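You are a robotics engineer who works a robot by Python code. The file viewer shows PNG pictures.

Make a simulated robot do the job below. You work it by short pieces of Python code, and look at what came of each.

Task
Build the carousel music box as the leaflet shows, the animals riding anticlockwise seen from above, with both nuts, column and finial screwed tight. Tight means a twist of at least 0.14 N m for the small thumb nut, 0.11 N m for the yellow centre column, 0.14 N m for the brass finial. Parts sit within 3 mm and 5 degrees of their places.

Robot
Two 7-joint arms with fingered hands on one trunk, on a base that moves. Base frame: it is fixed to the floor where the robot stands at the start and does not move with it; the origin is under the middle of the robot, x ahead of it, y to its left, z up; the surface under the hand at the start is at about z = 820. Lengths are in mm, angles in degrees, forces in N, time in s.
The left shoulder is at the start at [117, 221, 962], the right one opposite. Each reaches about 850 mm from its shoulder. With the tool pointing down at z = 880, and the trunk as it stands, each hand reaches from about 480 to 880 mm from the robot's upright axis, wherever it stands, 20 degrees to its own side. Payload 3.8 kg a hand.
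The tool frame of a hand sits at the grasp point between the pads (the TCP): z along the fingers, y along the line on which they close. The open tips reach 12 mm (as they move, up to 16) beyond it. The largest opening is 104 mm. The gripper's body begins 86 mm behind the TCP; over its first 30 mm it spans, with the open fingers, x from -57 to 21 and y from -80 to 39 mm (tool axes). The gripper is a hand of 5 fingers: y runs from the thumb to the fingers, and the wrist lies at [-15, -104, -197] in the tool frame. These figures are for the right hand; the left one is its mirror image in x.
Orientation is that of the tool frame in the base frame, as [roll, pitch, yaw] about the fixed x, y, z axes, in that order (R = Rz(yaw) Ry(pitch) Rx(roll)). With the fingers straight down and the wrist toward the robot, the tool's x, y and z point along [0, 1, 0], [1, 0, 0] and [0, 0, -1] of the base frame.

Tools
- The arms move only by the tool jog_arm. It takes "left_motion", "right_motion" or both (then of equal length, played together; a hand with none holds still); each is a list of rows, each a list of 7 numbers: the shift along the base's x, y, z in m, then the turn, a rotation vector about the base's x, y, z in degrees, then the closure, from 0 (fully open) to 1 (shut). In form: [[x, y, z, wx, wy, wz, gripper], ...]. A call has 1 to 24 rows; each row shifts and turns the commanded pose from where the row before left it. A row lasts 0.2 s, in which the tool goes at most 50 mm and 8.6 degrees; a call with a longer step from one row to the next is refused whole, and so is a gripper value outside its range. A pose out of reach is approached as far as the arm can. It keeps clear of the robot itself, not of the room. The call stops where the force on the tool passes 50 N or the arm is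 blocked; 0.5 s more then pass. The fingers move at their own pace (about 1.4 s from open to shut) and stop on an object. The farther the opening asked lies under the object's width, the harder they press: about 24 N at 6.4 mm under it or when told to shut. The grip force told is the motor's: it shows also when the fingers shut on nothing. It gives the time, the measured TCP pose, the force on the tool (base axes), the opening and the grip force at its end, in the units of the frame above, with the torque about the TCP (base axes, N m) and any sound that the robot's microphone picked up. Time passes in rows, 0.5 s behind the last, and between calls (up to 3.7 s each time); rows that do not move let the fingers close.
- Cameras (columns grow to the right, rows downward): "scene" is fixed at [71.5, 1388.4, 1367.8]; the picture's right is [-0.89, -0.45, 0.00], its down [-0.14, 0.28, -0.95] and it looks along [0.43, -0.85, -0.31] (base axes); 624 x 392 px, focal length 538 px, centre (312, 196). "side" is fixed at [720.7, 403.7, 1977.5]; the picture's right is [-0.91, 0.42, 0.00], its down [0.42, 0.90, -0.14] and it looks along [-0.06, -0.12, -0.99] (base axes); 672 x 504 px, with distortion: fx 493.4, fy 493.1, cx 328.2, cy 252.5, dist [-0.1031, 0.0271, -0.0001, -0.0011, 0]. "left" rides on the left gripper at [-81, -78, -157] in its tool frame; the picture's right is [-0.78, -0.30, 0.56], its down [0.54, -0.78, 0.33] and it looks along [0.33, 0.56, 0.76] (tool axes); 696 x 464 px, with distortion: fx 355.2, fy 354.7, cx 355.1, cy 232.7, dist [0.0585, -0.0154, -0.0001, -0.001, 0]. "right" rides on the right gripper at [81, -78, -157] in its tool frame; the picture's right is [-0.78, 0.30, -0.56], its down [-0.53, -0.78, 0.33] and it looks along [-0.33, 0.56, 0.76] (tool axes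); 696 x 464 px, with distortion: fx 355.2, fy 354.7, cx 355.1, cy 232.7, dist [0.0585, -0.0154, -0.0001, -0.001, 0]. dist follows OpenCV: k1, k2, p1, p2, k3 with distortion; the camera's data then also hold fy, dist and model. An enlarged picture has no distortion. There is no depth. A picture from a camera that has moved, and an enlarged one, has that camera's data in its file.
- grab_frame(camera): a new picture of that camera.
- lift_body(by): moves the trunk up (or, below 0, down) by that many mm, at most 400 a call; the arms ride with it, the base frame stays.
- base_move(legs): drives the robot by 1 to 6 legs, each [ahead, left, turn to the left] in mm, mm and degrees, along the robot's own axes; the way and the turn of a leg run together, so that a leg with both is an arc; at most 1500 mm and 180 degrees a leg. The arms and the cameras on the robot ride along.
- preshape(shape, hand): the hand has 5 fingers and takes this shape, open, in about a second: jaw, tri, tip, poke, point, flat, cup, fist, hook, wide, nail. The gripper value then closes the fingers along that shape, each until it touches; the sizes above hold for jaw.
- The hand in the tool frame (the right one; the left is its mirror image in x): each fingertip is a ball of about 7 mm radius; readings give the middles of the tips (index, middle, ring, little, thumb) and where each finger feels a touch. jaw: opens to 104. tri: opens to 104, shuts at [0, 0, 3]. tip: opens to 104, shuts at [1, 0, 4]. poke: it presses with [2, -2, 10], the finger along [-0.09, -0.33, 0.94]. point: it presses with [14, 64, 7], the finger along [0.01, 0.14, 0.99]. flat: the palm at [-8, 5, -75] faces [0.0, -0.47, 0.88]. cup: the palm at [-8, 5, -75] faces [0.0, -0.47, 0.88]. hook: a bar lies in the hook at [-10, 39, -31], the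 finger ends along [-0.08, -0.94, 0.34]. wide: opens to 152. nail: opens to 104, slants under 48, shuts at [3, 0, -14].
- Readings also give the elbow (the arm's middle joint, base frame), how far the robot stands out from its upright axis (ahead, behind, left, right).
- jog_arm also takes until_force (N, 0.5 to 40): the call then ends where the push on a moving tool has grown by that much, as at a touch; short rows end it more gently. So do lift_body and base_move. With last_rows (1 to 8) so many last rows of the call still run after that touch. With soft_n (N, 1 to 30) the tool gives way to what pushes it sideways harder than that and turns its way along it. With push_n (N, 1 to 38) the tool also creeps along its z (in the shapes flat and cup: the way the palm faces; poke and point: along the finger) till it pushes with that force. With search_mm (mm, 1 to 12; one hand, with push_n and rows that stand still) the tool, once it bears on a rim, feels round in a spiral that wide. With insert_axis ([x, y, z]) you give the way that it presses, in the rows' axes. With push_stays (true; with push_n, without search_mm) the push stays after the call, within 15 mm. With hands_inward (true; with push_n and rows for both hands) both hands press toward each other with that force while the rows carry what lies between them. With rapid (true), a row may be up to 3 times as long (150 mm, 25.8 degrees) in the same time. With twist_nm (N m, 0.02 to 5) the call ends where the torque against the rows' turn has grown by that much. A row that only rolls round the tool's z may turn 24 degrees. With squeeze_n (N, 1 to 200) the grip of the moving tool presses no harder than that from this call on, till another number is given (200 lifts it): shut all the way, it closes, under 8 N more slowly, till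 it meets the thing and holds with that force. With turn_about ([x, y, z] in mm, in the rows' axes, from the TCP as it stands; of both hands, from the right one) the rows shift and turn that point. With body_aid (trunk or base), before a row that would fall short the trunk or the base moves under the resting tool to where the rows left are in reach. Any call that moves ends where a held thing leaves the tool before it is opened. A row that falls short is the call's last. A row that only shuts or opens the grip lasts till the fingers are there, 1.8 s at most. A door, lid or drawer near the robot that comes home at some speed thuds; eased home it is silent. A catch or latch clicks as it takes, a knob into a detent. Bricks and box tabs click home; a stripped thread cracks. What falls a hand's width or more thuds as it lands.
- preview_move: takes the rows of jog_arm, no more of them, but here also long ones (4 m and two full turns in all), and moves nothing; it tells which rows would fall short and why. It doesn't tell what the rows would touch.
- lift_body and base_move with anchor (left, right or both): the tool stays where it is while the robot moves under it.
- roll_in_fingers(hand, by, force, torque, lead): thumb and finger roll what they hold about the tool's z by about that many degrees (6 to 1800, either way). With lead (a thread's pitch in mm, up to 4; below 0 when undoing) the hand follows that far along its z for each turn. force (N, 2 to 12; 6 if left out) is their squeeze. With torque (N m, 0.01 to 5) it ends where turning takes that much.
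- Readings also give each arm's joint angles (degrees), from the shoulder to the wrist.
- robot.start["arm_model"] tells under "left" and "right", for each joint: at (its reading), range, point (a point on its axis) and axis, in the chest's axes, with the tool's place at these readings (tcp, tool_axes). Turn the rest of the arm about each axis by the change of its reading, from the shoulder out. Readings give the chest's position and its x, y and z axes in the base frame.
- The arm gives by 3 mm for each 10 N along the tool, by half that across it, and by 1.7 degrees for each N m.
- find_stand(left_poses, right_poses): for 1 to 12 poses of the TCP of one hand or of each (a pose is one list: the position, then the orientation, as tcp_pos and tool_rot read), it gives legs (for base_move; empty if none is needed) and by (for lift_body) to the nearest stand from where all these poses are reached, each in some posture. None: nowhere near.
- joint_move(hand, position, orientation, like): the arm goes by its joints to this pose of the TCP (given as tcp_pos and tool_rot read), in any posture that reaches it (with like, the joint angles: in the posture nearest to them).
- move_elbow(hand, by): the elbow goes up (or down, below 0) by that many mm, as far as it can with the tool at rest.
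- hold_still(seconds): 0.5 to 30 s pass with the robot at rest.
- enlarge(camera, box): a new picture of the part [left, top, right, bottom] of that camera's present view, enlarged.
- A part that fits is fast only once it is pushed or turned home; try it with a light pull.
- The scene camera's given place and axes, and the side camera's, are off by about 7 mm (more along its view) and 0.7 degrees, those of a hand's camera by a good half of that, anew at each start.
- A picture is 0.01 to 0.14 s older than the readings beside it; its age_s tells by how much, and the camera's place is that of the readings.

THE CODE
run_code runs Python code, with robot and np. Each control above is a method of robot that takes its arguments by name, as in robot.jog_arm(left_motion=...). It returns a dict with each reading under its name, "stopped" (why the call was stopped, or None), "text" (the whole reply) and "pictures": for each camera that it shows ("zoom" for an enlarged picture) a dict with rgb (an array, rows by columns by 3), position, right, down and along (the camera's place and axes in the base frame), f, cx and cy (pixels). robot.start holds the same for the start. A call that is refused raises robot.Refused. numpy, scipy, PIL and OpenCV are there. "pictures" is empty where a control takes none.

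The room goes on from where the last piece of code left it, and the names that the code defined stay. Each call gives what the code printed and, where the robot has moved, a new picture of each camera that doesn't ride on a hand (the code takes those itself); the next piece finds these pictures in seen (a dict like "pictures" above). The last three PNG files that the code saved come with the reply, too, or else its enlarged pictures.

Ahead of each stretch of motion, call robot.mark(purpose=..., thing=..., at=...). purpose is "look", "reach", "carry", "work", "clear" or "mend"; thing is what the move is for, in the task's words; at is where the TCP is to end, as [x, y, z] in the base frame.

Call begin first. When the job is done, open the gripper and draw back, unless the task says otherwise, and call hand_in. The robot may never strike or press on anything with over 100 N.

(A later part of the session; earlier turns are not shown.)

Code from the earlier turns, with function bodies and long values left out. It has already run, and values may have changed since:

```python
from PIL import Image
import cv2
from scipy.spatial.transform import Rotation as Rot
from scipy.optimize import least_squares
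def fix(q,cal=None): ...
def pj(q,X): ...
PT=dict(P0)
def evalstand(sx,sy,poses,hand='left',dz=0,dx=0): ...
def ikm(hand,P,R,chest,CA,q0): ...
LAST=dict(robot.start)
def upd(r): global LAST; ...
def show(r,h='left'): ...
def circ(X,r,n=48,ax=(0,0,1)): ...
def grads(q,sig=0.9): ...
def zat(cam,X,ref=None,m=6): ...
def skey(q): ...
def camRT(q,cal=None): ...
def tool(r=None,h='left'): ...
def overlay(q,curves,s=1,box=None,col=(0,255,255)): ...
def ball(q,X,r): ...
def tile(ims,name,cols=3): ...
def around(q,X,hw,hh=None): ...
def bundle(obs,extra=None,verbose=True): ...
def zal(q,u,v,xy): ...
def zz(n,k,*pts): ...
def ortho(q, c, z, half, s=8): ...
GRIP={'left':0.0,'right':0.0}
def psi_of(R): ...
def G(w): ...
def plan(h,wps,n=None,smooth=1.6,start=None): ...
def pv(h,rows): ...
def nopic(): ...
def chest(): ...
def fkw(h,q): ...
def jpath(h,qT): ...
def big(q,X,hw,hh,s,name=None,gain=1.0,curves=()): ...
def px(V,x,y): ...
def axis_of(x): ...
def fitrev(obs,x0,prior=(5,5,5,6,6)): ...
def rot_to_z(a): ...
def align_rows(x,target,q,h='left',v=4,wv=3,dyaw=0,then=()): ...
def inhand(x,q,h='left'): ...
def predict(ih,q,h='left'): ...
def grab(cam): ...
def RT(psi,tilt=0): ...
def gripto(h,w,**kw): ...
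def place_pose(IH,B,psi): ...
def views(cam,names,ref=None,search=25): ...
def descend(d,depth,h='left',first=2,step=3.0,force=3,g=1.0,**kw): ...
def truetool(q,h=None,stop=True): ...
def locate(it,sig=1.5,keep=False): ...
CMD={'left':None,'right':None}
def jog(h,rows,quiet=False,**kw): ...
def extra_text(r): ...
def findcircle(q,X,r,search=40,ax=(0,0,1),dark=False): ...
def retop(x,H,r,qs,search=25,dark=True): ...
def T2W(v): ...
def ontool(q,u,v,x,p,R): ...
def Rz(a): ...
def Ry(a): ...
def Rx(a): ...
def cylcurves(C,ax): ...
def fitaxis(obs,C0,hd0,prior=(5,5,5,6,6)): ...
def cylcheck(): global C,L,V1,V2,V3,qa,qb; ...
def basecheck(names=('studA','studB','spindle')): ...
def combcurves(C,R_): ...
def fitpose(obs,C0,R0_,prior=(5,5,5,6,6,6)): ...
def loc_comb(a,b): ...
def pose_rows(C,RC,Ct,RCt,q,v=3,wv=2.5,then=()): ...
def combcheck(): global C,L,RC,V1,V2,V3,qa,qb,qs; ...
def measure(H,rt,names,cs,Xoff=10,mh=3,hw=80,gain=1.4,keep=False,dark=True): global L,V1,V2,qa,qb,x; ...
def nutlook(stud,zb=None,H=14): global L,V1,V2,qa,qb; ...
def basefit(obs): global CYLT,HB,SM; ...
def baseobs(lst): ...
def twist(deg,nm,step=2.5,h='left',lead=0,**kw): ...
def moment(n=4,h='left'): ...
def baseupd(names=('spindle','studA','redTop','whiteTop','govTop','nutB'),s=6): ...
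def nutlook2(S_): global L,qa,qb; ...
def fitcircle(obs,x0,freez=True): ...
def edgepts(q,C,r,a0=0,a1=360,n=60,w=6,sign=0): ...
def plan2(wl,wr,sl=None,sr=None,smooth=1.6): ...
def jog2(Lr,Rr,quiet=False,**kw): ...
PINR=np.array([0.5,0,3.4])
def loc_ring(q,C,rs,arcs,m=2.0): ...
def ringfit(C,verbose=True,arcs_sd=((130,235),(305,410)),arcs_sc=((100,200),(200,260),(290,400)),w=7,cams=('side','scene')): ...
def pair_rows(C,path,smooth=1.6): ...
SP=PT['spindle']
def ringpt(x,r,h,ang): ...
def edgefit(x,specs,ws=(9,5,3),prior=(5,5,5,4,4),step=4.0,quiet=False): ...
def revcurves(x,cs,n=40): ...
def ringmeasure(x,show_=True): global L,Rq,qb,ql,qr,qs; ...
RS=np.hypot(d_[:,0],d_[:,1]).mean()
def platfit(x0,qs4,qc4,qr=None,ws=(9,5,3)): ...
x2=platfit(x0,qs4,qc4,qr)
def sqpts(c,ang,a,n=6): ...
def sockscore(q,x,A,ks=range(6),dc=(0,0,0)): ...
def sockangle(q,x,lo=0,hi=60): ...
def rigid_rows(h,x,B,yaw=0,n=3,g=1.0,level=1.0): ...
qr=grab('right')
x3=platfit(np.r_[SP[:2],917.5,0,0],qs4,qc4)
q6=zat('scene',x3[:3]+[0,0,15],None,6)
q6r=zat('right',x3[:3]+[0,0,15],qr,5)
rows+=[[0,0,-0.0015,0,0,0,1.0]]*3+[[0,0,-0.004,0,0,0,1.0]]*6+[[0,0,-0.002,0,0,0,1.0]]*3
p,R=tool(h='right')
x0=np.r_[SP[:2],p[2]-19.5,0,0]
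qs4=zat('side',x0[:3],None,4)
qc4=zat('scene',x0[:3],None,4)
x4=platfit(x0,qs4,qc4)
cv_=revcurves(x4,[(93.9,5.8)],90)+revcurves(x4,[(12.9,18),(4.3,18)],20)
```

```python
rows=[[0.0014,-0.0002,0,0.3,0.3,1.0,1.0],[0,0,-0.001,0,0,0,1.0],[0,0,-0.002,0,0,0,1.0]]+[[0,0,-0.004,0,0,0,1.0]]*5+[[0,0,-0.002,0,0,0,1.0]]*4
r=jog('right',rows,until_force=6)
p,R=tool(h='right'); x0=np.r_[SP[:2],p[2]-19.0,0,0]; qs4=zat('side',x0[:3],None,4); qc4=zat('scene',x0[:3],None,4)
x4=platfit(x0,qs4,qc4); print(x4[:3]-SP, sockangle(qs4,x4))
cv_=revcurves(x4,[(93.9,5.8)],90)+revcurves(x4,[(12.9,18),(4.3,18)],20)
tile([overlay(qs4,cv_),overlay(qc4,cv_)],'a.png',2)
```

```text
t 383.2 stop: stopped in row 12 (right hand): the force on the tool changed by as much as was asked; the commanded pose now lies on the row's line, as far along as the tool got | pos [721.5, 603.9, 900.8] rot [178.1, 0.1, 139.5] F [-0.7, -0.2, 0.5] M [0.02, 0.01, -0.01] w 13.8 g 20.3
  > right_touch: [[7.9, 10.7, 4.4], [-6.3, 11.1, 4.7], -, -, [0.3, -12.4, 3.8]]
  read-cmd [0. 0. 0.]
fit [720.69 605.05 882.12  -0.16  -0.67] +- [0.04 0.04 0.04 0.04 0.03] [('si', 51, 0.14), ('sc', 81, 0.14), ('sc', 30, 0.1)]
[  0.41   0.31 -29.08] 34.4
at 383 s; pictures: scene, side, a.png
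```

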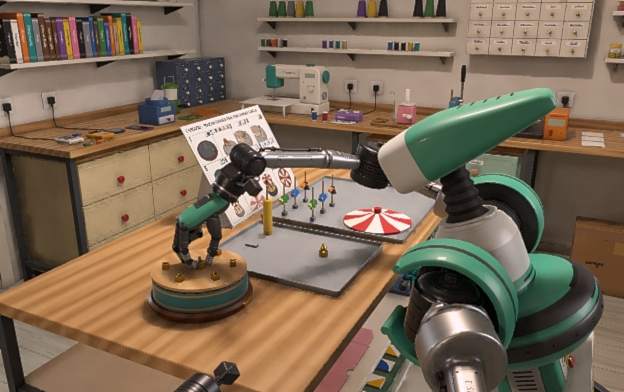

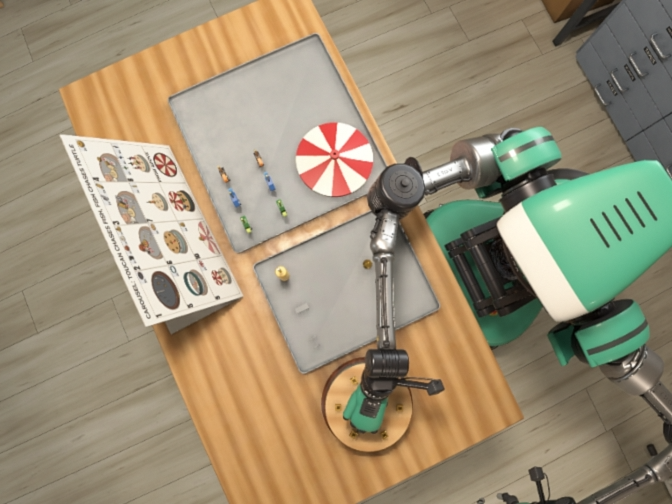

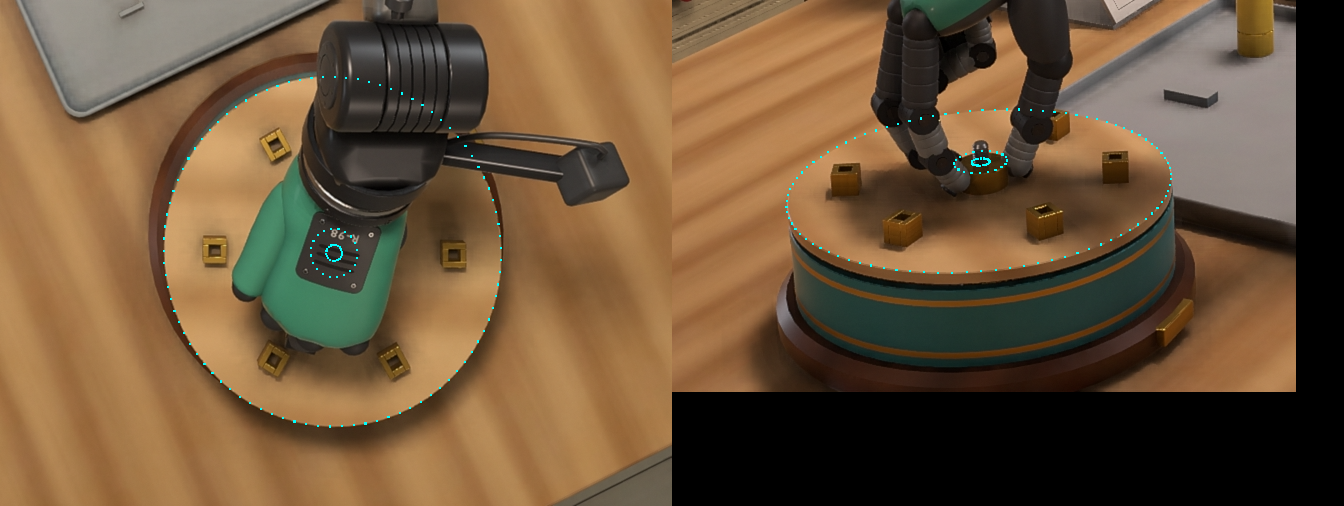

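```python
def scan(P,dz=0,h='right',dxy=(0,0),psis=range(-120,136,15),q00=None,tilt=3):
    c,A=chest(); c=c+[dxy[0],dxy[1],dz]; out={}
    q00=np.array(q00 if q00 is not None else LAST[h+'_joint angles'])
    up=[a for a in psis if a>=30]; dn=[a for a in psis if a<30][::-1]
    for seq in(up,dn):
        q=q00.copy()
        for a in seq:
            e,q,m=ikm(h,P,RT(a,tilt),c,A,q); out[a]=int(m) if e<1.5 else -1
    return ' '.join('%3d'%out[a] if out[a]>=0 else '  .' for a in psis)
print(' '*22+' '.join('%3d'%a for a in range(-120,136,15)))
sock=lambda th,z=985: np.r_[SP[:2]+RS*np.array([np.cos(np.radians(th)),np.sin(np.radians(th))]),z]
for dz in(0,100,180):
    print('dz',dz)
    for n,P in[('colpick',[773,261,953]),('colplace',[720,605,1032]),('touF',[805,-14,920]),('turF',[804,119,920]),('touN',[715,-14,920]),('turN',[714,118,920])]+[('s%d'%t,sock(t)) for t in(37,97,157,217,277,337)]+[('canpick',[548,50,864]),('canplace',[720,605,1090]),('finpick',[585,317,836])]:
        print('%-21s'%n,scan(P,dz))
```

```text
-120 -105 -90 -75 -60 -45 -30 -15   0  15  30  45  60  75  90 105 120 135
dz 0
colpick                 .   0   7  13  17  20  25  30  35  40  42  40  36  29  17   .   .   .
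colplace                .   .   .   .   .   .   .   4  12  18  21  23  22  16   .   .   .   .
touF                    .   .  18  23  27  32  38  42  44  43  30   .   .   .   .   .   .   .
turF                    .   5  12  18  22  27  32  38  42  44  44  38  28   .   .   .   .   .
touN                    3   7  11  14  19  25  32  37  41  40  36  30  21   .   .   .   .   .
turN                    1   5   9  11  15  19  26  32  38  42  42  38  33  25  15   4   .   .
s37                     .   .   .   .   .   .   .   .   .   1   6   5   .   .   .   .   .   .
s97                     .   .   .   .   .   .   .   .   0   7  12  14  13   7   .   .   .   .
s157                    .   .   .   .   .   .   0   8  15  21  25  27  28  27  22  15   .   .
s217                    .   .   .   .   .   7  15  20  25  31  36  38  39  37  33  27  17   .
s277                    .   .   .   .   .   5  15  23  29  33  36  37  36  33  27   .   .   .
s337                    .   .   .   .   .   .   .   4  13  19  22  22  18   .   .   .   .   .
canpick                11  15  18  13   9   6   6   9  13  18  24  31  34  27  15   8   3   0
canplace                .   .   .   .   .   .   .   .   4  11  15  16  11   .   .   .   .   .
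finpick                 2   7  12  13  14  14   9   5   4   4   7  11  17  23  30  35  28  22
dz 100
colpick                 .   6  12  17  21  26  31  37  43  47  52  49  44  37  27  15   .   .
colplace                .   .   .   .   .   .   3  11  18  24  27  29  29  26  20   .   .   .
touF                    .  15  22  28  34  40  47  53  54  54  43   9   .   .   .   .   .   .
turF                    .  11  17  22  27  33  40  46  53  55  55  46  37  17   .   .   .   .
touN                    8  12  16  21  27  35  43  46  51  55  50  40  30  18   .   .   .   .
turN                    7  10  13  17  21  27  33  33  35  39  45  46  39  33  24  14   4   .
s37                     .   .   .   .   .   .   .   .   4  10  14  16  13   .   .   .   .   .
s97                     .   .   .   .   .   .   .   .   5  12  16  19  19  16   8   .   .   .
s157                    .   .   .   .   .   .   4  11  18  23  28  31  32  31  28  22  12   .
s217                    .   .   .   .   2  10  17  24  30  36  40  42  43  42  38  33  26  15
s277                    .   .   .   .   2  10  18  26  32  37  40  42  41  39  34  25   .   .
s337                    .   .   .   .   .   .   2  12  19  24  27  28  26  21   .   .   .   .
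canpick                14  20  15  10   6   3   3   5  10  15  22  28  35  35  29  18  13   8
canplace                .   .   .   .   .   .   .   8  16  21  25  26  26  22  12   .   .   .
finpick                 0   3   6  13  20  13   8   4   2   3   6  10  16  22  29  36  36  30
dz 180
colpick                 3  10  16  20  24  29  35  42  43  45  50  57  52  43  33  21   .   .
colplace                .   .   .   .   .   .   6  14  20  26  30  32  32  30  24  14   .   .
touF                    .  18  27  32  39  46  54  63  61  57  43   9   .   .   .   .   .   .
turF                    .  16  21  26  31  38  43  51  57  62  62  53  42  19   .   .   .   .
touN                   13  17  21  26  33  42  44  46  50  57  50  46  35  23   .   .   .   .
turN                   11  14  17  21  25  32  32  32  34  39  45  53  49  38  29  20  10   0
s37                     .   .   .   .   .   .   .   .   6  12  16  18  16   9   .   .   .   .
s97                     .   .   .   .   .   .   .   0   7  13  18  20  21  18  12   .   .   .
s157                    .   .   .   .   .   .   5  12  18  24  28  32  33  32  29  24  16   .
s217                    .   .   .   .   4  10  17  23  30  36  41  44  44  43  40  35  28  19
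s277                    .   .   .   .   4  12  19  26  33  38  42  43  43  41  36  28  14   .
s337                    .   .   .   .   .   .   5  14  21  26  29  30  29  24   8   .   .   .
canpick                 8   9  11  12   8   6   6   8  12  18  24  31  38  34  33  27  21  16
canplace                .   .   .   .   .   .   4  12  19  24  28  30  30  27  22   6   .   .
finpick                 .   0   0   9  18  17  12   9   7   7  10  14  20  26  33  40  41  35
at 383 s; pictures: none, as the robot has not moved
```

```python
r=jog('right',[[0,0,0,0,0,2.4,1.0]],quiet=True)
robot.mark(purpose='clear',thing='wooden platform',at=[721,604,1001])
r=jog('right',[[0,0,0,0,0,0,G(42)]],quiet=True)
r=upd(robot.lift_body(by=100)); show(r,'right'); show(r,'left'); print(r['chest position'],r['chest axes'],r['right_joint angles'])
CMD['right']=tool(h='right'); CMD['left']=tool(h='left')
qr=grab('right'); x0=np.r_[SP[:2],882.1,0,0]; qs4=zat('side',x0[:3],None,4); qc4=zat('scene',x0[:3],None,4)
x5=platfit(x0,qs4,qc4); print(x5[:3]-SP, sockangle(qs4,x5))
tile([Image.fromarray(q['rgb']) for q in(qs4,qc4,qr,zat('right',SP,qr,5))],'a.png',2)
```

```text
t 388.0 stop: None | pos [722.0, 604.5, 998.4] rot [178.4, 0.4, 141.6] F [0.5, -0.1, -1.3] M [0.02, 0.02, 0.01] w 40.5 g 0.0
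t 388.0 stop: None | pos [539.9, 966.7, 837.3] rot [180.0, 0.1, 89.7] F [1.3, -0.4, 0.7] M [-0.02, 0.01, -0.02] w 29.5 g 0.0
[134.3, 461.3, 1093.0] [[0.9764, -0.0057, -0.2159], [0.0058, 1.0, -0.0002], [0.2159, -0.001, 0.9764]] [95.6, -3.9, -55.2, 57.7, 62.1, -76.4, 1.1]
fit [720.05 605.03 882.1   -0.11  -0.02] +- [0.05 0.05 0.05 0.04 0.03] [('si', 50, 0.14), ('sc', 86, 0.24), ('sc', 30, 0.12)]
[ -0.23   0.29 -29.1 ] 38.2
at 388 s; pictures: scene, side, a.png
```

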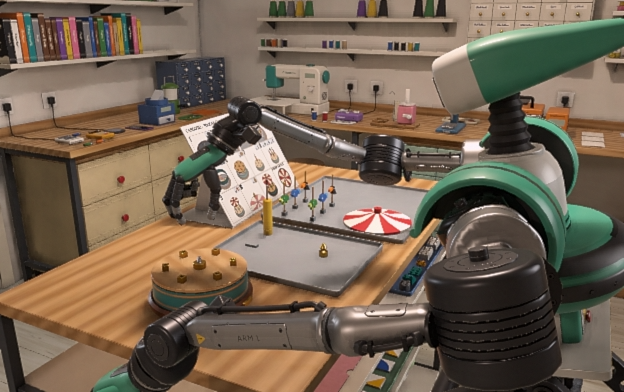

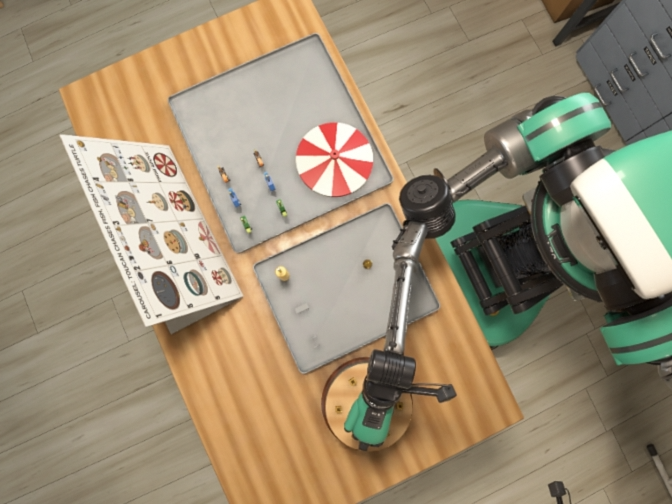

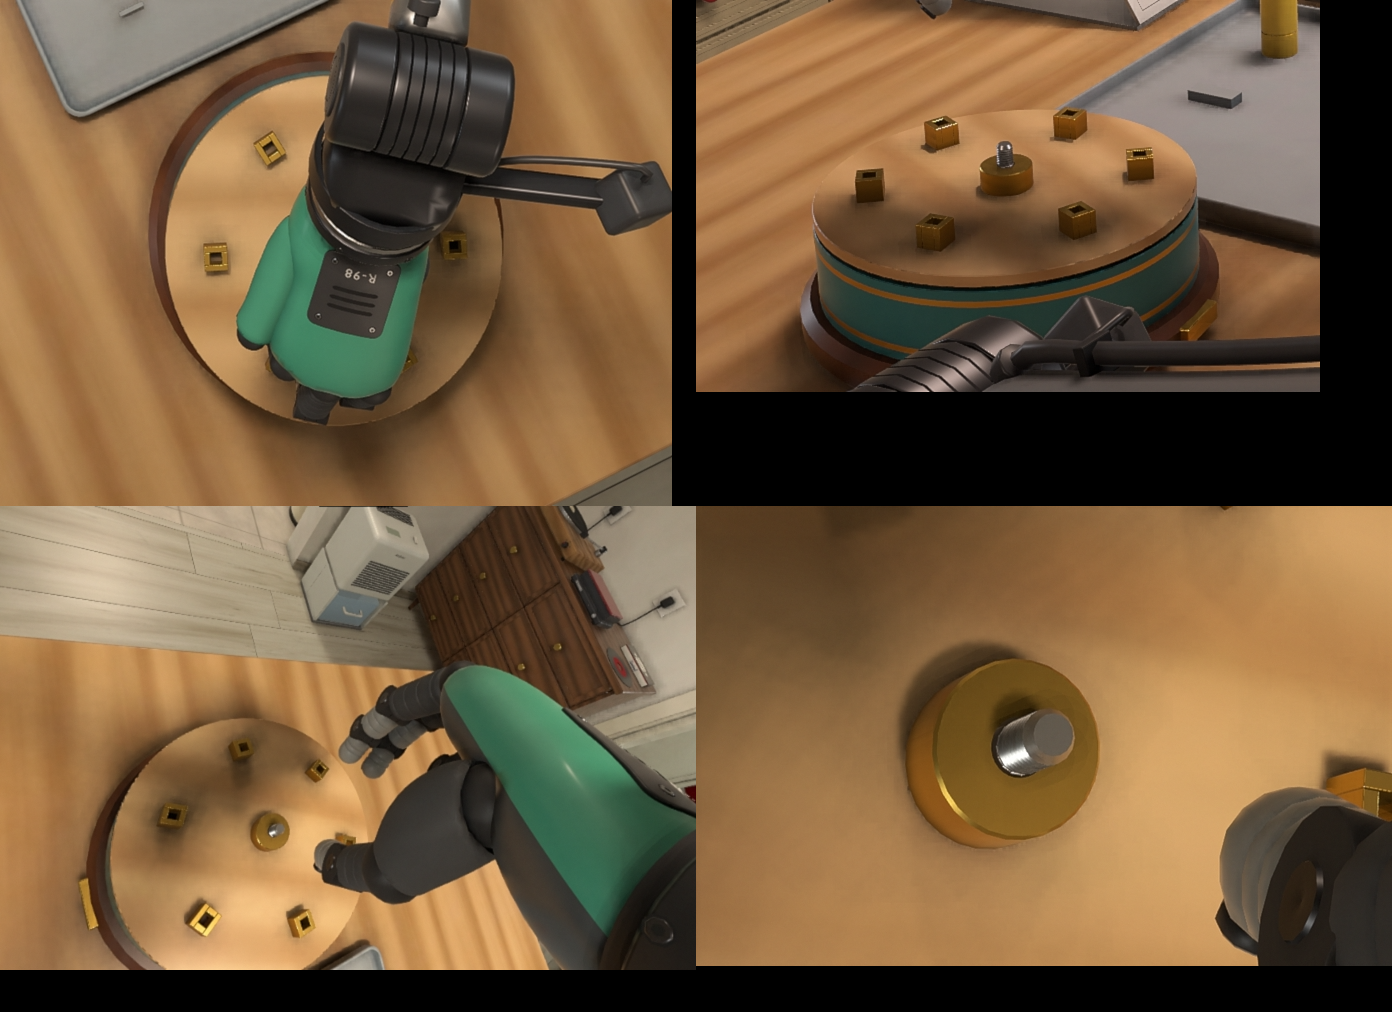

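```python
print([l for l in r['text'].split('\n') if 'stand' in l or 'base' in l])
print(' '*22+' '.join('%3d'%a for a in range(-120,136,15)))
for dxy in((0,0),(60,0),(60,40)):
    print('dxy',dxy)
    for n,P in[('colpick',[773,261,953]),('colplace',[720,605,1032]),('touF',[805,-14,920]),('turF',[804,119,920]),('touN',[715,-14,920]),('turN',[714,118,920])]+[('s%d'%t,sock(t)) for t in(38,98,158,218,278,338)]+[('canpick',[548,50,864]),('canplace',[720,605,1090]),('finpick',[585,317,836])]:
        print('%-21s'%n,scan(P,0,dxy=dxy))
```

```text
['stands out: [682.0, 364.0, 570.0, 309.0]']
                      -120 -105 -90 -75 -60 -45 -30 -15   0  15  30  45  60  75  90 105 120 135
dxy (0, 0)
colpick                 .   .  12  19  25  30  31  29  31  32  33  39  38  34   .   .   .   .
colplace                .   .   .   .   .   .   .   7  15  19  22  25  23  18   .   .   .   .
touF                    .   .   .  31  33  35  40  43  43  35   .   .   .   .   .   .   .   .
turF                    .   .  20  26  30  29  33  37  40  39  39  36   .   .   .   .   .   .
touN                   11  16  21  26  27  31  37  41  41  35  30  30  25   .   .   .   .   .
turN                    7  12  17  21  26  28  30  35  38  36  34  35  33  30  20   .   .   .
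s38                     .   .   .   .   .   .   .   .   .   0   4   0   .   .   .   .   .   .
s98                     .   .   .   .   .   .   .   .   0   8  12  14  12   4   .   .   .   .
s158                    .   .   .   .   .   .   1   9  16  22  25  28  29  27  22  13   .   .
s218                    .   .   .   .   0   7  15  22  28  34  36  39  39  37  33  26  12   .
s278                    .   .   .   .   .   5  15  22  29  32  34  36  35  31  23   .   .   .
s338                    .   .   .   .   .   .   .   2  12  17  20  20  13   .   .   .   .   .
canpick                16  20  24  19  15  12  11  13  17  23  29  36  42  32  24  21  19  16
canplace                .   .   .   .   .   .   .   2  11  17  20  21  19   9   .   .   .   .
finpick                 0   5  10  18  21  23  17  14  12  13  16  20  26  33  41  42  35  28
dxy (60, 0)
colpick                 1   8  13  18  23  27  32  31  32  33  34  38  39  36  31  20   7   .
colplace                .   .   .   .   .   .   6  14  20  25  27  31  31  30  25  16   .   .
touF                    .  17  23  28  29  33  36  40  41  35  30  29   .   .   .   .   .   .
turF                    6  13  18  22  28  29  30  33  36  35  34  35  33  28   .   .   .   .
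touN                    9  13  16  21  28  33  40  42  47  50  38  33  29  22   8   .   .   .
turN                    8  11  14  17  22  28  29  28  31  35  39  39  36  33  27  18   9   2
s38                     .   .   .   .   .   .   .   .   7  13  17  19  18  13   .   .   .   .
s98                     .   .   .   .   .   .   .   0   8  14  18  21  22  20  14   0   .   .
s158                    .   .   .   .   .   .   5  12  18  24  28  32  34  33  30  25  18   6
s218                    .   .   .   .   4  10  17  24  30  35  37  43  45  44  41  36  30  21
s278                    .   .   .   .   5  12  19  26  33  35  38  43  43  41  37  30  20   .
s338                    .   .   .   .   .   .   6  15  21  26  28  30  29  26  16   .   .   .
canpick                11  19  12   7   3   1   1   3   8  13  20  26  33  30  26  25  22  19
canplace                .   .   .   .   .   .   3  11  18  23  25  29  29  27  21   4   .   .
finpick                 .   1   4   9  17  11   6   2   0   1   3   8  13  20  26  33  39  32
dxy (60, 40)
colpick                 3   9  14  18  23  28  33  34  33  34  33  38  37  34  28  17   0   .
colplace                .   .   .   .   .   7  14  21  28  31  34  38  38  37  33  25  10   .
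touF                    .  20  25  25  28  33  38  42  40  34  30   .   .   .   .   .   .   .
turF                    7  14  19  24  27  27  31  36  38  36  33  33  30  14   .   .   .   .
touN                   10  14  18  24  29  35  43  48  52  45  31  29  26  12   .   .   .   .
turN                    8  11  14  18  23  27  31  31  34  39  38  38  34  30  23  14   4   .
s38                     .   .   .   .   .   .   0  10  17  21  25  27  27  23  12   .   .   .
s98                     .   .   .   .   .   .   2  10  16  22  25  29  30  28  24  15   .   .
s158                    .   .   .   .   0   6  13  19  26  32  36  40  41  40  37  33  26  18
s218                    .   .   0   5  11  17  24  30  36  36  36  38  42  49  48  40  31  21
s278                    .   .   .   5  12  19  26  33  38  37  38  46  49  47  42  34  22   .
s338                    .   .   .   .   .   7  15  23  29  32  34  36  36  33  26   .   .   .
canpick                17  21   4  10   6   5   6   9  14  20  27  34  32  27  22  22  19  16
canplace                .   .   .   .   .   4  12  20  26  28  31  35  36  34  29  20   .   .
finpick                 .   0   3  12  13   7   3   0   .   0   4   9  15  21  28  34  36  30
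at 388 s; pictures: none, as the robot has not moved
```

```python
def longrows(h,poses,start=None,g=0.5):
    p,R=start or tool(h=h); out=[]
    for P,Q in poses:
        P=np.array(P,float); w=np.degrees(Rot.from_matrix(Q@R.T).as_rotvec()); out.append([*((P-p)/1000).tolist(),*w.tolist(),g]); p,R=P,Q
    return out
def pvw(poses,h='right'):
    t=robot.preview_move(**{h+'_motion':longrows(h,poses)})['text']; return '\n'.join(l for l in t.split('\n') if 'fingertips' not in l)
for ps in(20,30,40):
    print(ps,pvw([(sock(38,1010),RT(ps,4)),(sock(38,980),RT(ps,4))]))
for ps in(30,45,60):
    print(ps,pvw([(sock(98,1010),RT(ps,4)),(sock(98,980),RT(ps,4))]))
print('col',pvw([([773,261,953],RT(20,4)),([720,605,1045],RT(45,4))]))
print('can',pvw([([720,605,1085],RT(45,2))]))
print(robot.find_stand(right_poses=[[*sock(38,1010),176,0,90+30],[*sock(98,1010),176,0,90+45],[805,-14,920,176,0,45],[715,-14,920,176,0,145]])['text'])
```

```text
20 every row is in reach
30 every row is in reach
40 every row is in reach
30 every row is in reach
45 every row is in reach
60 every row is in reach
col every row is in reach
can every row is in reach
legs: [[0.0, -150.0, 0.0], [0.0, 0.0, 60.0]]
by: 0.0
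at 388 s; pictures: scene, side
```

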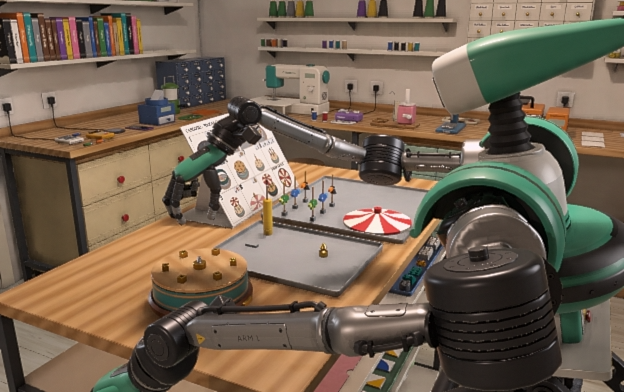

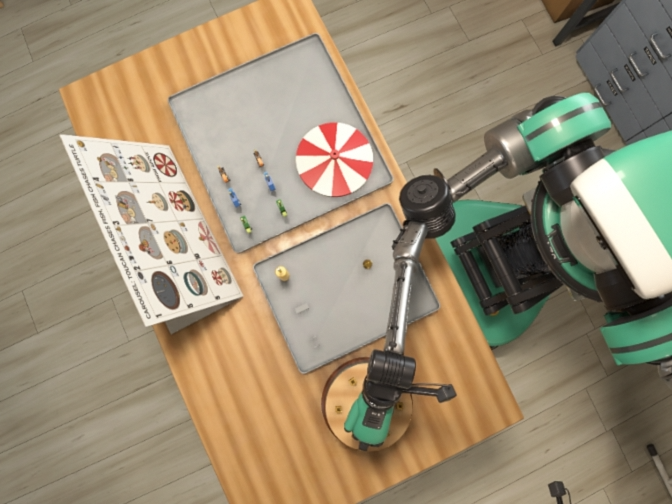

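```python
C=PT['column']; Rk=RT(40,4); tgt=np.r_[C[:2],952.5]-Rk@PINR
robot.mark(purpose='reach',thing='yellow centre column',at=tgt.round().tolist())
r=upd(robot.preshape(shape='tip',hand='right')); GRIP['right']=0; print(r['right_fingertips'])
rows=plan('right',[dict(p=[tgt[0]-12,tgt[1]+70,1012],R=Rk,g=G(34),v=42),dict(p=[tgt[0],tgt[1],1000],g=G(26),v=26),dict(p=[tgt[0],tgt[1],984],g=G(24),v=14)])
print(len(rows)); jog('right',rows); print(LAST['right_fingertips'])
qr=grab('right'); q=zat('right',C,qr,4); qc=zat('scene',C+[0,0,-20],None,4); qs=zat('side',C,None,4)
xC=np.r_[C[:2],824.2,0,0]; cvC=lambda x:revcurves(x,[(11.5,0),(11.5,94.8),(2.7,94.8),(2.7,149)],24)
tile([overlay(q_,cvC(xC)) for q_ in(qr,q,qc,qs)],'a.png',2)
```

```text
[[0.8, 58.3, 2.2], [-9.1, -4.6, -41.9], [-25.0, -7.9, -56.4], [-36.0, -8.7, -62.1], [0.2, -57.9, 1.6]]
13
t 392.0 stop: None | pos [774.0, 260.3, 984.9] rot [176.1, 0.0, 130.4] F [0.1, 0.6, 0.4] M [-0.05, 0.03, 0.01] w 24.4 g 0.0
  read-cmd [-1.37 -0.44  1.9 ]
[[1.4, 15.0, 3.0], [-8.8, -3.8, -48.0], [-25.0, -7.9, -56.4], [-36.9, -8.0, -62.4], [-0.7, -16.7, 2.1]]
at 392 s; pictures: scene, side, a.png
```

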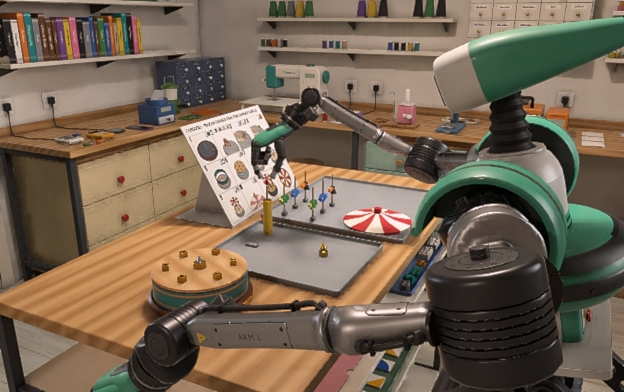

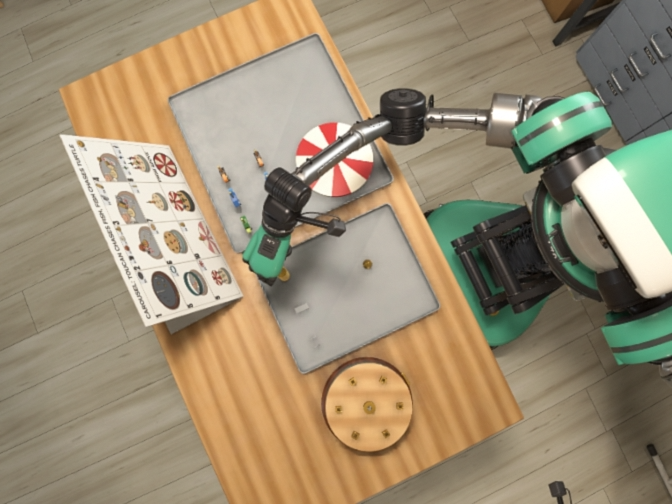

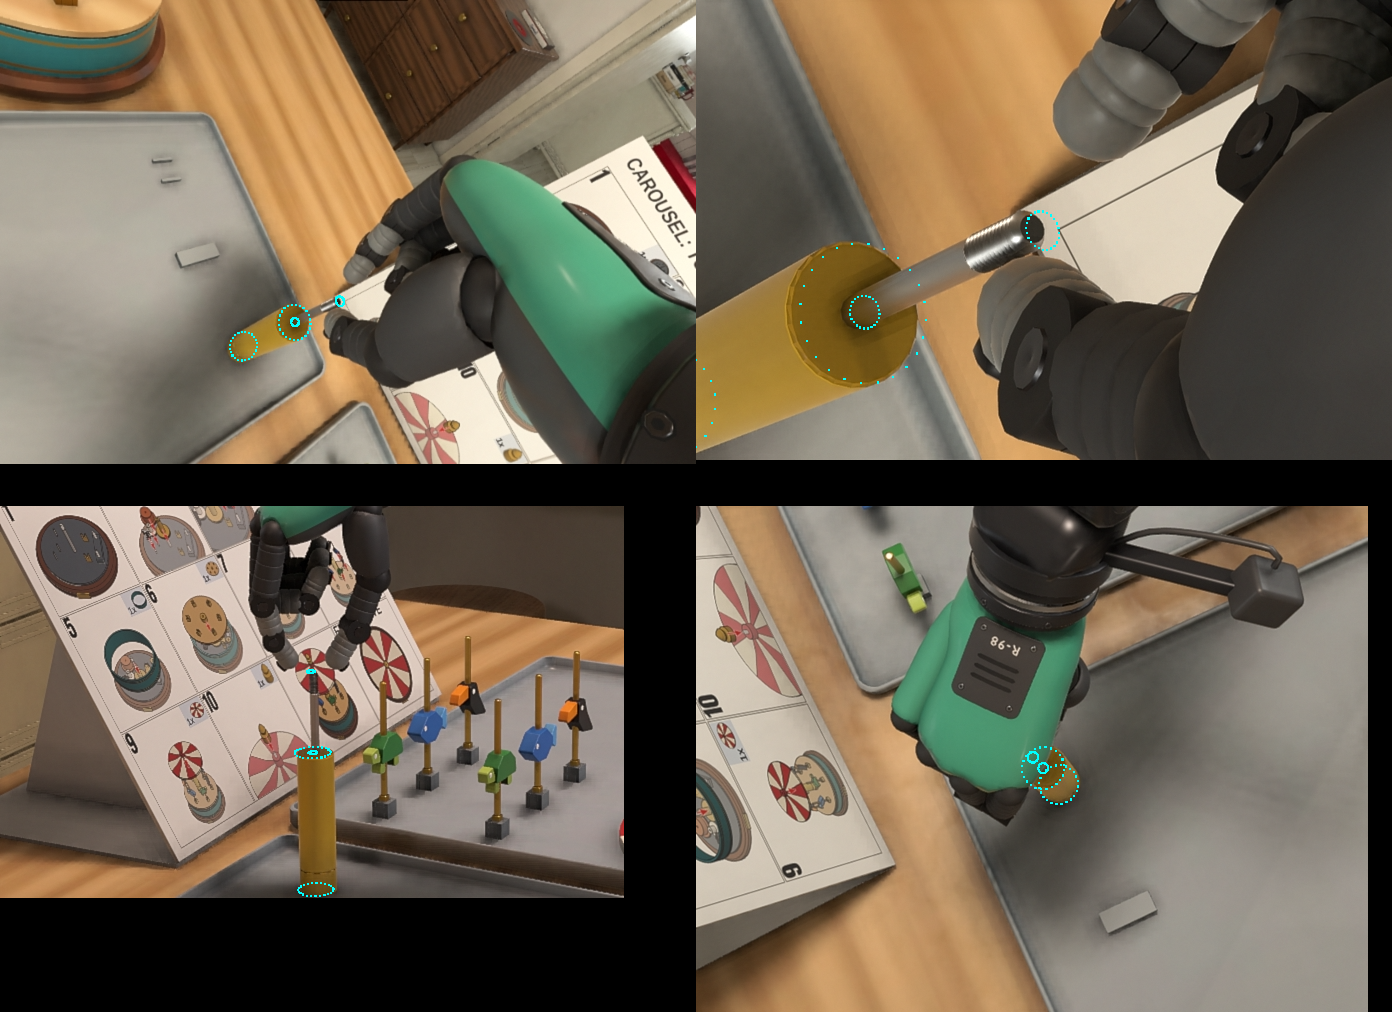

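```python
def silpt(q,x,r,hs,side):
    a=axis_of(x); Cc=fix(q)['position']; P=x[:3]+np.outer(hs,a); v=Cc-x[:3]; v=v-a*(v@a); d=np.linalg.norm(v); v/=d; n=np.cross(a,v)
    return P+r*(r/d)*v+side*r*np.sqrt(1-(r/d)**2)*n
def curvefit(x,curves,ws=(8,5,3),prior=(5,5,5,4,4),quiet=False,thr=0.10):
    """curves: list of (q, fn) with fn(x)-> ordered 3-D points on a visible edge"""
    x=np.array(x,float); x0=x.copy()
    for w in ws:
        D=[]
        for q,fn in curves:
            gx,gy=grads(q); H,W=q['rgb'].shape[:2]; X3=fn(x); P=pj(q,X3); T=np.gradient(P,axis=0); T/=np.linalg.norm(T,axis=1)[:,None]; N=np.stack([T[:,1],-T[:,0]],1)
            sc_=q['f']/np.linalg.norm(fix(q)['position']-X3.mean(0)); ww=w*max(1,sc_/3.)*getattr(fn,'k',1)
            s=np.arange(-ww,ww+.01,.25); X=(P[:,None]+s[None,:,None]*N[:,None]-.5).astype(np.float32); ok=(X.min((1,2))>2)&(X[...,0].max(1)<W-3)&(X[...,1].max(1)<H-3)
            a=cv2.remap(gx,X[...,0],X[...,1],cv2.INTER_LINEAR); b=cv2.remap(gy,X[...,0],X[...,1],cv2.INTER_LINEAR)
            m=np.linalg.norm(a*N[:,None,0,None]+b*N[:,None,1,None],axis=2)-0.7*np.linalg.norm(a*T[:,None,0,None]+b*T[:,None,1,None],axis=2); m=m*np.exp(-.5*(s/ww)**2); i=m.argmax(1)
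            ok&=(i>0)&(i<len(s)-1)&(m.max(1)>thr); D.append((q,fn,ok,(P+s[i][:,None]*N)[ok],N[ok],sc_))
        def f(x): return np.concatenate([((pj(q,fn(x))[ok]-E)*N).sum(1)/sc_/0.2 for q,fn,ok,E,N,sc_ in D if ok.any()]+[(x-x0)/prior])
        s_=least_squares(f,x,loss='cauchy',jac='3-point'); x=s_.x
    if not quiet:
        k=0; o=[]
        for d in D: n=int(d[2].sum()); o.append((d[0]['cam'][:2],n,round(float(np.median(s_.fun[k:k+n]))*.2,2) if n else None)); k+=n
        print('fit',x,'+-',np.sqrt(np.diag(np.linalg.inv(s_.jac.T@s_.jac))),o)
    return x
def SIL(q,r,h0,h1,n=16,sides=(1,-1),k=1):
    out=[]
    for sd_ in sides:
        fn=(lambda x,sd_=sd_:silpt(q,x,r if not callable(r) else r(x),np.linspace(h0,h1,n),sd_)); fn.k=k; out.append((q,fn))
    return out
def RING(q,r,h,a0=0,a1=360,n=30,k=1):
    fn=lambda x:ringpt(x,r if not callable(r) else r(x),h if not callable(h) else h(x),np.linspace(a0,a1,n)); fn.k=k; return [(q,fn)]
def camaz(q,x): v=fix(q)['position']-x[:3]; return np.degrees(np.arctan2(v[1],v[0]))
def drawc(x,curves,q,s=1): return overlay(q,[fn(x) for q_,fn in curves if q_ is q],s)
q2=zat('right',C+[0,0,-70],qr,3.5); qc6=zat('scene',C+[0,0,-80],None,4)
rr=lambda x:x[5]; hh=lambda x:x[6]
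az=camaz(q2,xC); azc=camaz(qc6,xC)
cur=SIL(q2,rr,18,88)+RING(q2,rr,hh,az+95,az+265)+RING(q2,rr,0.3,az-80,az+80)+SIL(qc6,rr,18,88)+RING(qc6,rr,0.3,azc-70,azc+70,14)+RING(qc6,rr,hh,azc+110,azc+250,14)+SIL(q2,lambda x:x[7],108,132,10,k=.6)
import functools
axis_of_old=axis_of
def axis_of(x): return axis_of_old(np.asarray(x)[:5])
xx=curvefit(np.r_[772.8,261.3,824.2,0,0,11.5,94.8,2.6],cur,prior=(5,5,.3,.02,.02,1,2,.5))
tile([drawc(xx,cur,q2),drawc(xx,cur,qc6)],'a.png',2)
```

```text
fit [771.69 261.66 825.15  -0.01   0.23  11.86  94.2    2.75] +- [0.06 0.05 0.11 0.02 0.03 0.03 0.15 0.05] [('ri', 16, 0.04), ('ri', 16, -0.13), ('ri', 26, -0.05), ('ri', 30, -0.05), ('sc', 16, -0.56), ('sc', 16, 0.25), ('sc', 14, -0.01), ('sc', 14, 0.09), ('ri', 9, 0.02), ('ri', 10, 0.04)]
at 392 s; pictures: a.png
```

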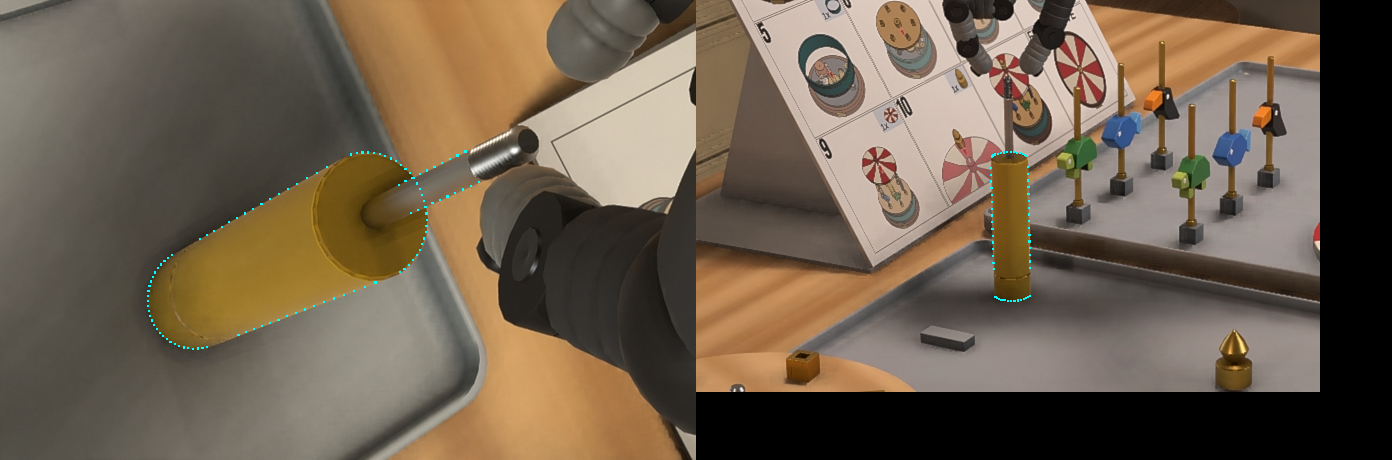

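```python
PT['column']=C=np.array([771.8,262.0,973.5]); tgt=np.r_[C[:2],952.5]-Rk@PINR
rows=plan('right',[dict(p=[tgt[0],tgt[1],975],R=Rk,g=G(20),v=10),dict(p=tgt,g=G(16),v=12)]); jog('right',rows)
qr=grab('right'); q2=zat('right',C+[0,0,-70],qr,3); qc6=zat('scene',C+[0,0,-70],None,4)
def colcurves(x,qh=None,qc=None,qs=None,rod=True,bottom=True):
    cur=[]
    if qh is not None:
        az=camaz(qh,x); cur+=SIL(qh,11.9,18,85)+RING(qh,11.9,94.4,az+95,az+135,10)+RING(qh,11.9,94.4,az+225,az+265,10)
        if bottom: cur+=RING(qh,11.9,0.6,az-80,az+80)
    if qc is not None:
        azc=camaz(qc,x); cur+=SIL(qc,11.9,18,88)+RING(qc,11.9,94.4,azc+110,azc+250,14)
        if bottom: cur+=RING(qc,11.9,0.6,azc-70,azc+70,14)
    return cur
xC=np.r_[C[:2],824.3,0,0]; cur=colcurves(xC,q2,qc6); xx=curvefit(xC,cur,prior=(5,5,.5,.05,.05))
p,R=truetool(qr); ft=np.array(LAST['right_fingertips']); print('rod in tool',R.T@(xx[:3]+axis_of(xx)*(p[2]-3.4-xx[2])-p),'tips',ft[[0,4]])
tile([drawc(xx,cur,q2),drawc(xx,cur,qc6)],'a.png',2)
```

```text
t 393.5 stop: None | pos [771.3, 262.1, 955.0] rot [176.1, -0.1, 129.9] F [-1.0, 0.2, 0.5] M [0.0, -0.01, 0.02] w 15.5 g 0.1
  read-cmd [-2.01  0.2   1.01]
fit [773.11 260.57 824.34   0.02   0.24] +- [0.05 0.05 0.07 0.06 0.05] [('ri', 16, 0.09), ('ri', 16, -0.09), ('ri', 6, 0.75), ('ri', 10, 0.11), ('ri', 30, 0.01), ('sc', 16, -0.07), ('sc', 16, 0.41), ('sc', 14, 0.03), ('sc', 14, 0.14)]
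rod in tool [-1.91 -0.66  3.36] tips [[ 1.7  9.2  2.3]
 [ 0.1 -9.4  1.5]]
at 394 s; pictures: scene, side, a.png
```

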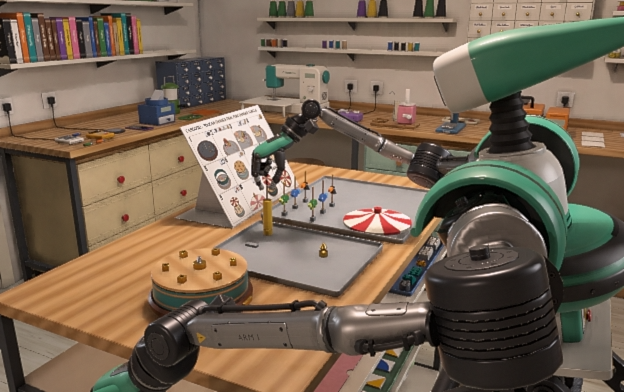

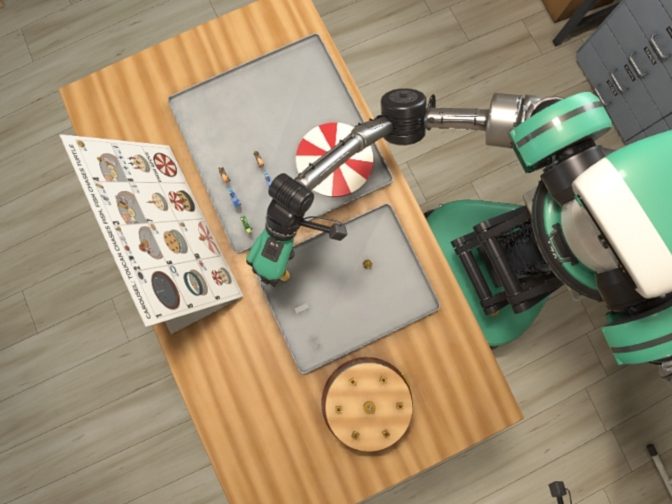

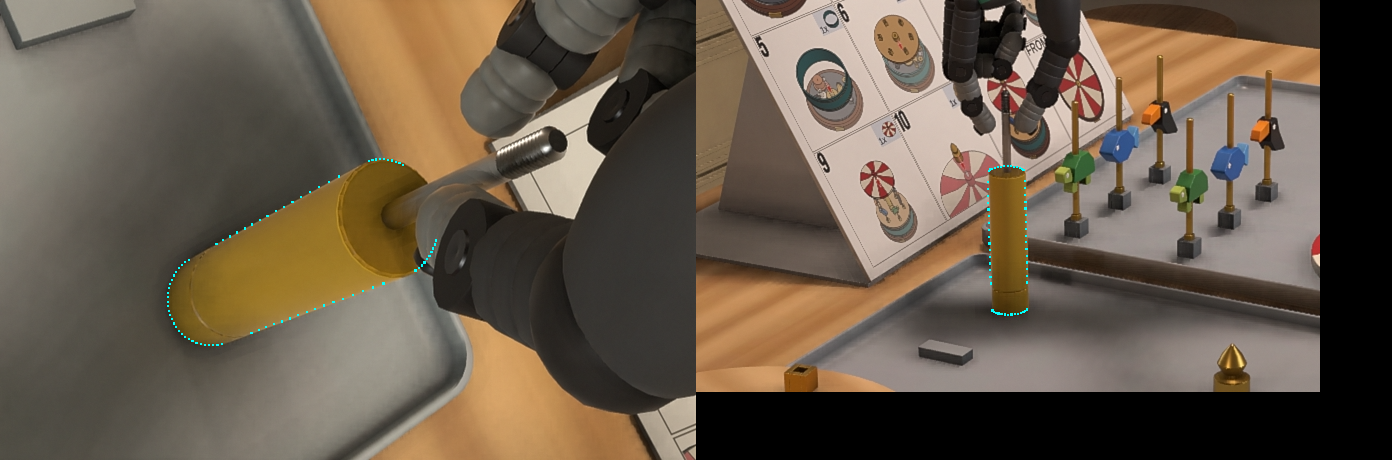

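```python
d=R@np.array([-2.4,-0.6,0]); d[2]=0
r=jog('right',[[*(d/1000),0,0,0,G(14)],[0,0,0,0,0,0,G(12)],[0,0,0,0,0,0,1.0]],squeeze_n=9)
qr=grab('right'); q2=zat('right',C+[0,0,-70],qr,3); qc6=zat('scene',C+[0,0,-70],None,4)
cur=colcurves(xC,q2,qc6); xx=curvefit(np.r_[772.6,261.2,824.3,0,0],cur,prior=(5,5,.5,2,2))
p,R=truetool(qr); ft=np.array(LAST['right_fingertips']); print('rod in tool',R.T@(xx[:3]+axis_of(xx)*(p[2]-3.4-xx[2])-p),'tips',ft[[0,4]])
tile([drawc(xx,cur,q2),drawc(xx,cur,qc6)],'a.png',2)
```

```text
t 395.4 stop: None | pos [771.9, 259.9, 954.4] rot [176.1, -0.1, 129.9] F [0.3, 0.0, 0.7] M [0.03, -0.02, -0.01] w 0.0 g 9.5
  > left_mean force: [-0.33, 0.06, 0.03]
  > right_touch: [[0.7, 4.5, 4.4], -, -, -, [1.1, -2.3, 3.7]]
  read-cmd [-2.49  0.22  0.41]
fit [773.49 260.49 824.48   0.26   0.87] +- [0.06 0.05 0.08 0.1  0.05] [('ri', 16, 0.03), ('ri', 16, -0.09), ('ri', 7, 0.14), ('ri', 10, 0.04), ('ri', 30, 0.0), ('sc', 16, -0.03), ('sc', 16, 0.7), ('sc', 14, 0.01), ('sc', 14, 0.31)]
rod in tool [0.81 0.88 3.49] tips [[ 1.8  8.3  4.2]
 [ 0.2 -7.1  3.1]]
at 395 s; pictures: scene, side, a.png
```

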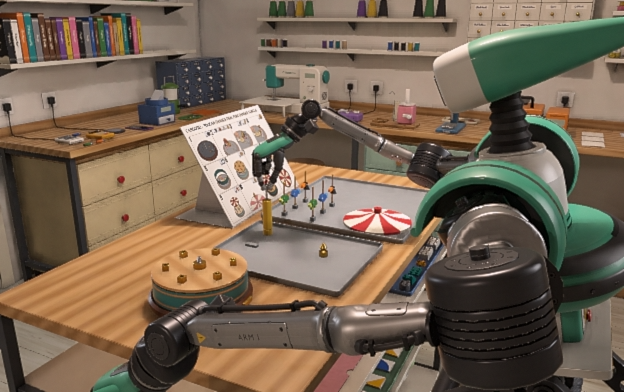

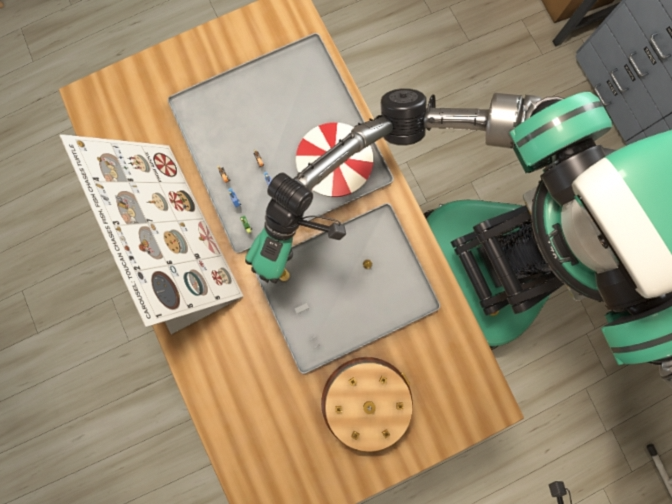

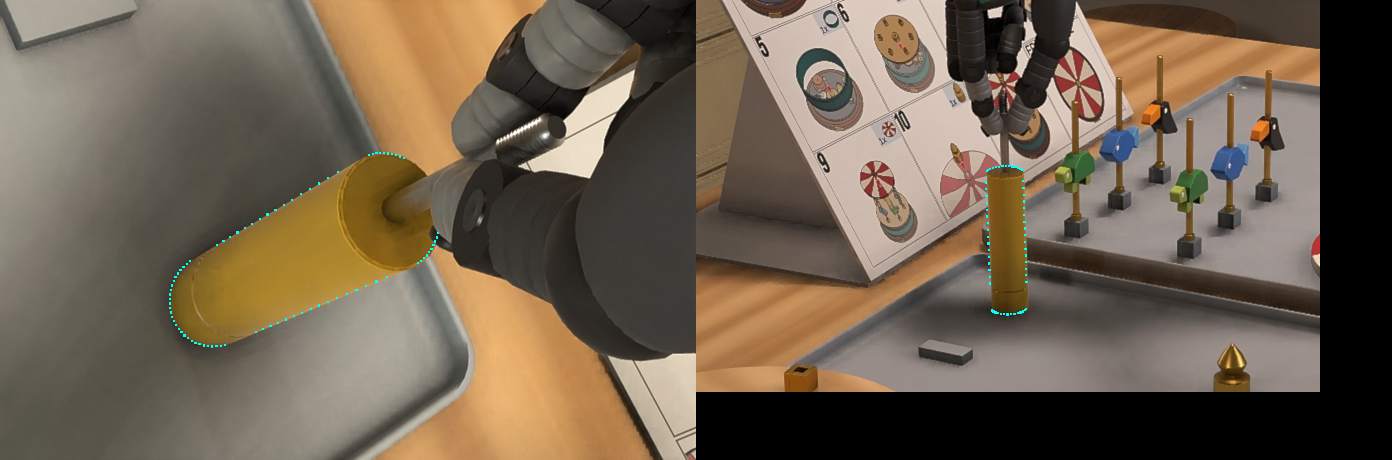

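```python
robot.mark(purpose='carry',thing='yellow centre column',at=[721,604,1035])
p0=CMD['right'][0]; off=p0-np.r_[772.8,261.2,824.3]
hov=np.r_[SP[:2],920]+off
rows=plan('right',[dict(d=[0,0,20],v=12),dict(d=[-6,40,65],v=30),dict(p=hov+[8,-130,12],v=38),dict(p=hov+[1,-20,6],v=30),dict(p=hov,v=10)],start=CMD['right'],smooth=2)
print(len(rows)); r=jog('right',rows)
def colshots(B):
    qr=grab('right'); return qr,zat('right',B+[0,0,60],qr,3),zat('scene',B+[0,0,55],None,4),zat('side',B+[0,0,30],None,5)
xC=np.r_[SP[:2],920,0,0]; qr,q2,qc6,qs=colshots(xC[:3])
cur=colcurves(xC,q2,qc6)
tile([drawc(xC,cur,q2),drawc(xC,cur,qc6),Image.fromarray(qr['rgb']),Image.fromarray(qs['rgb'])],'a.png',2)
```

```text
17
t 399.2 stop: None | pos [721.3, 601.6, 1052.4] rot [175.6, 0.0, 129.8] F [0.9, -0.1, -1.5] M [0.0, -0.01, 0.03] w 0.0 g 9.0
  > right_touch: [[1.8, 4.1, 3.8], -, -, -, [1.2, -2.7, 3.7]]
  read-cmd [-0.57 -1.62  2.71]
at 399 s; pictures: scene, side, a.png
```

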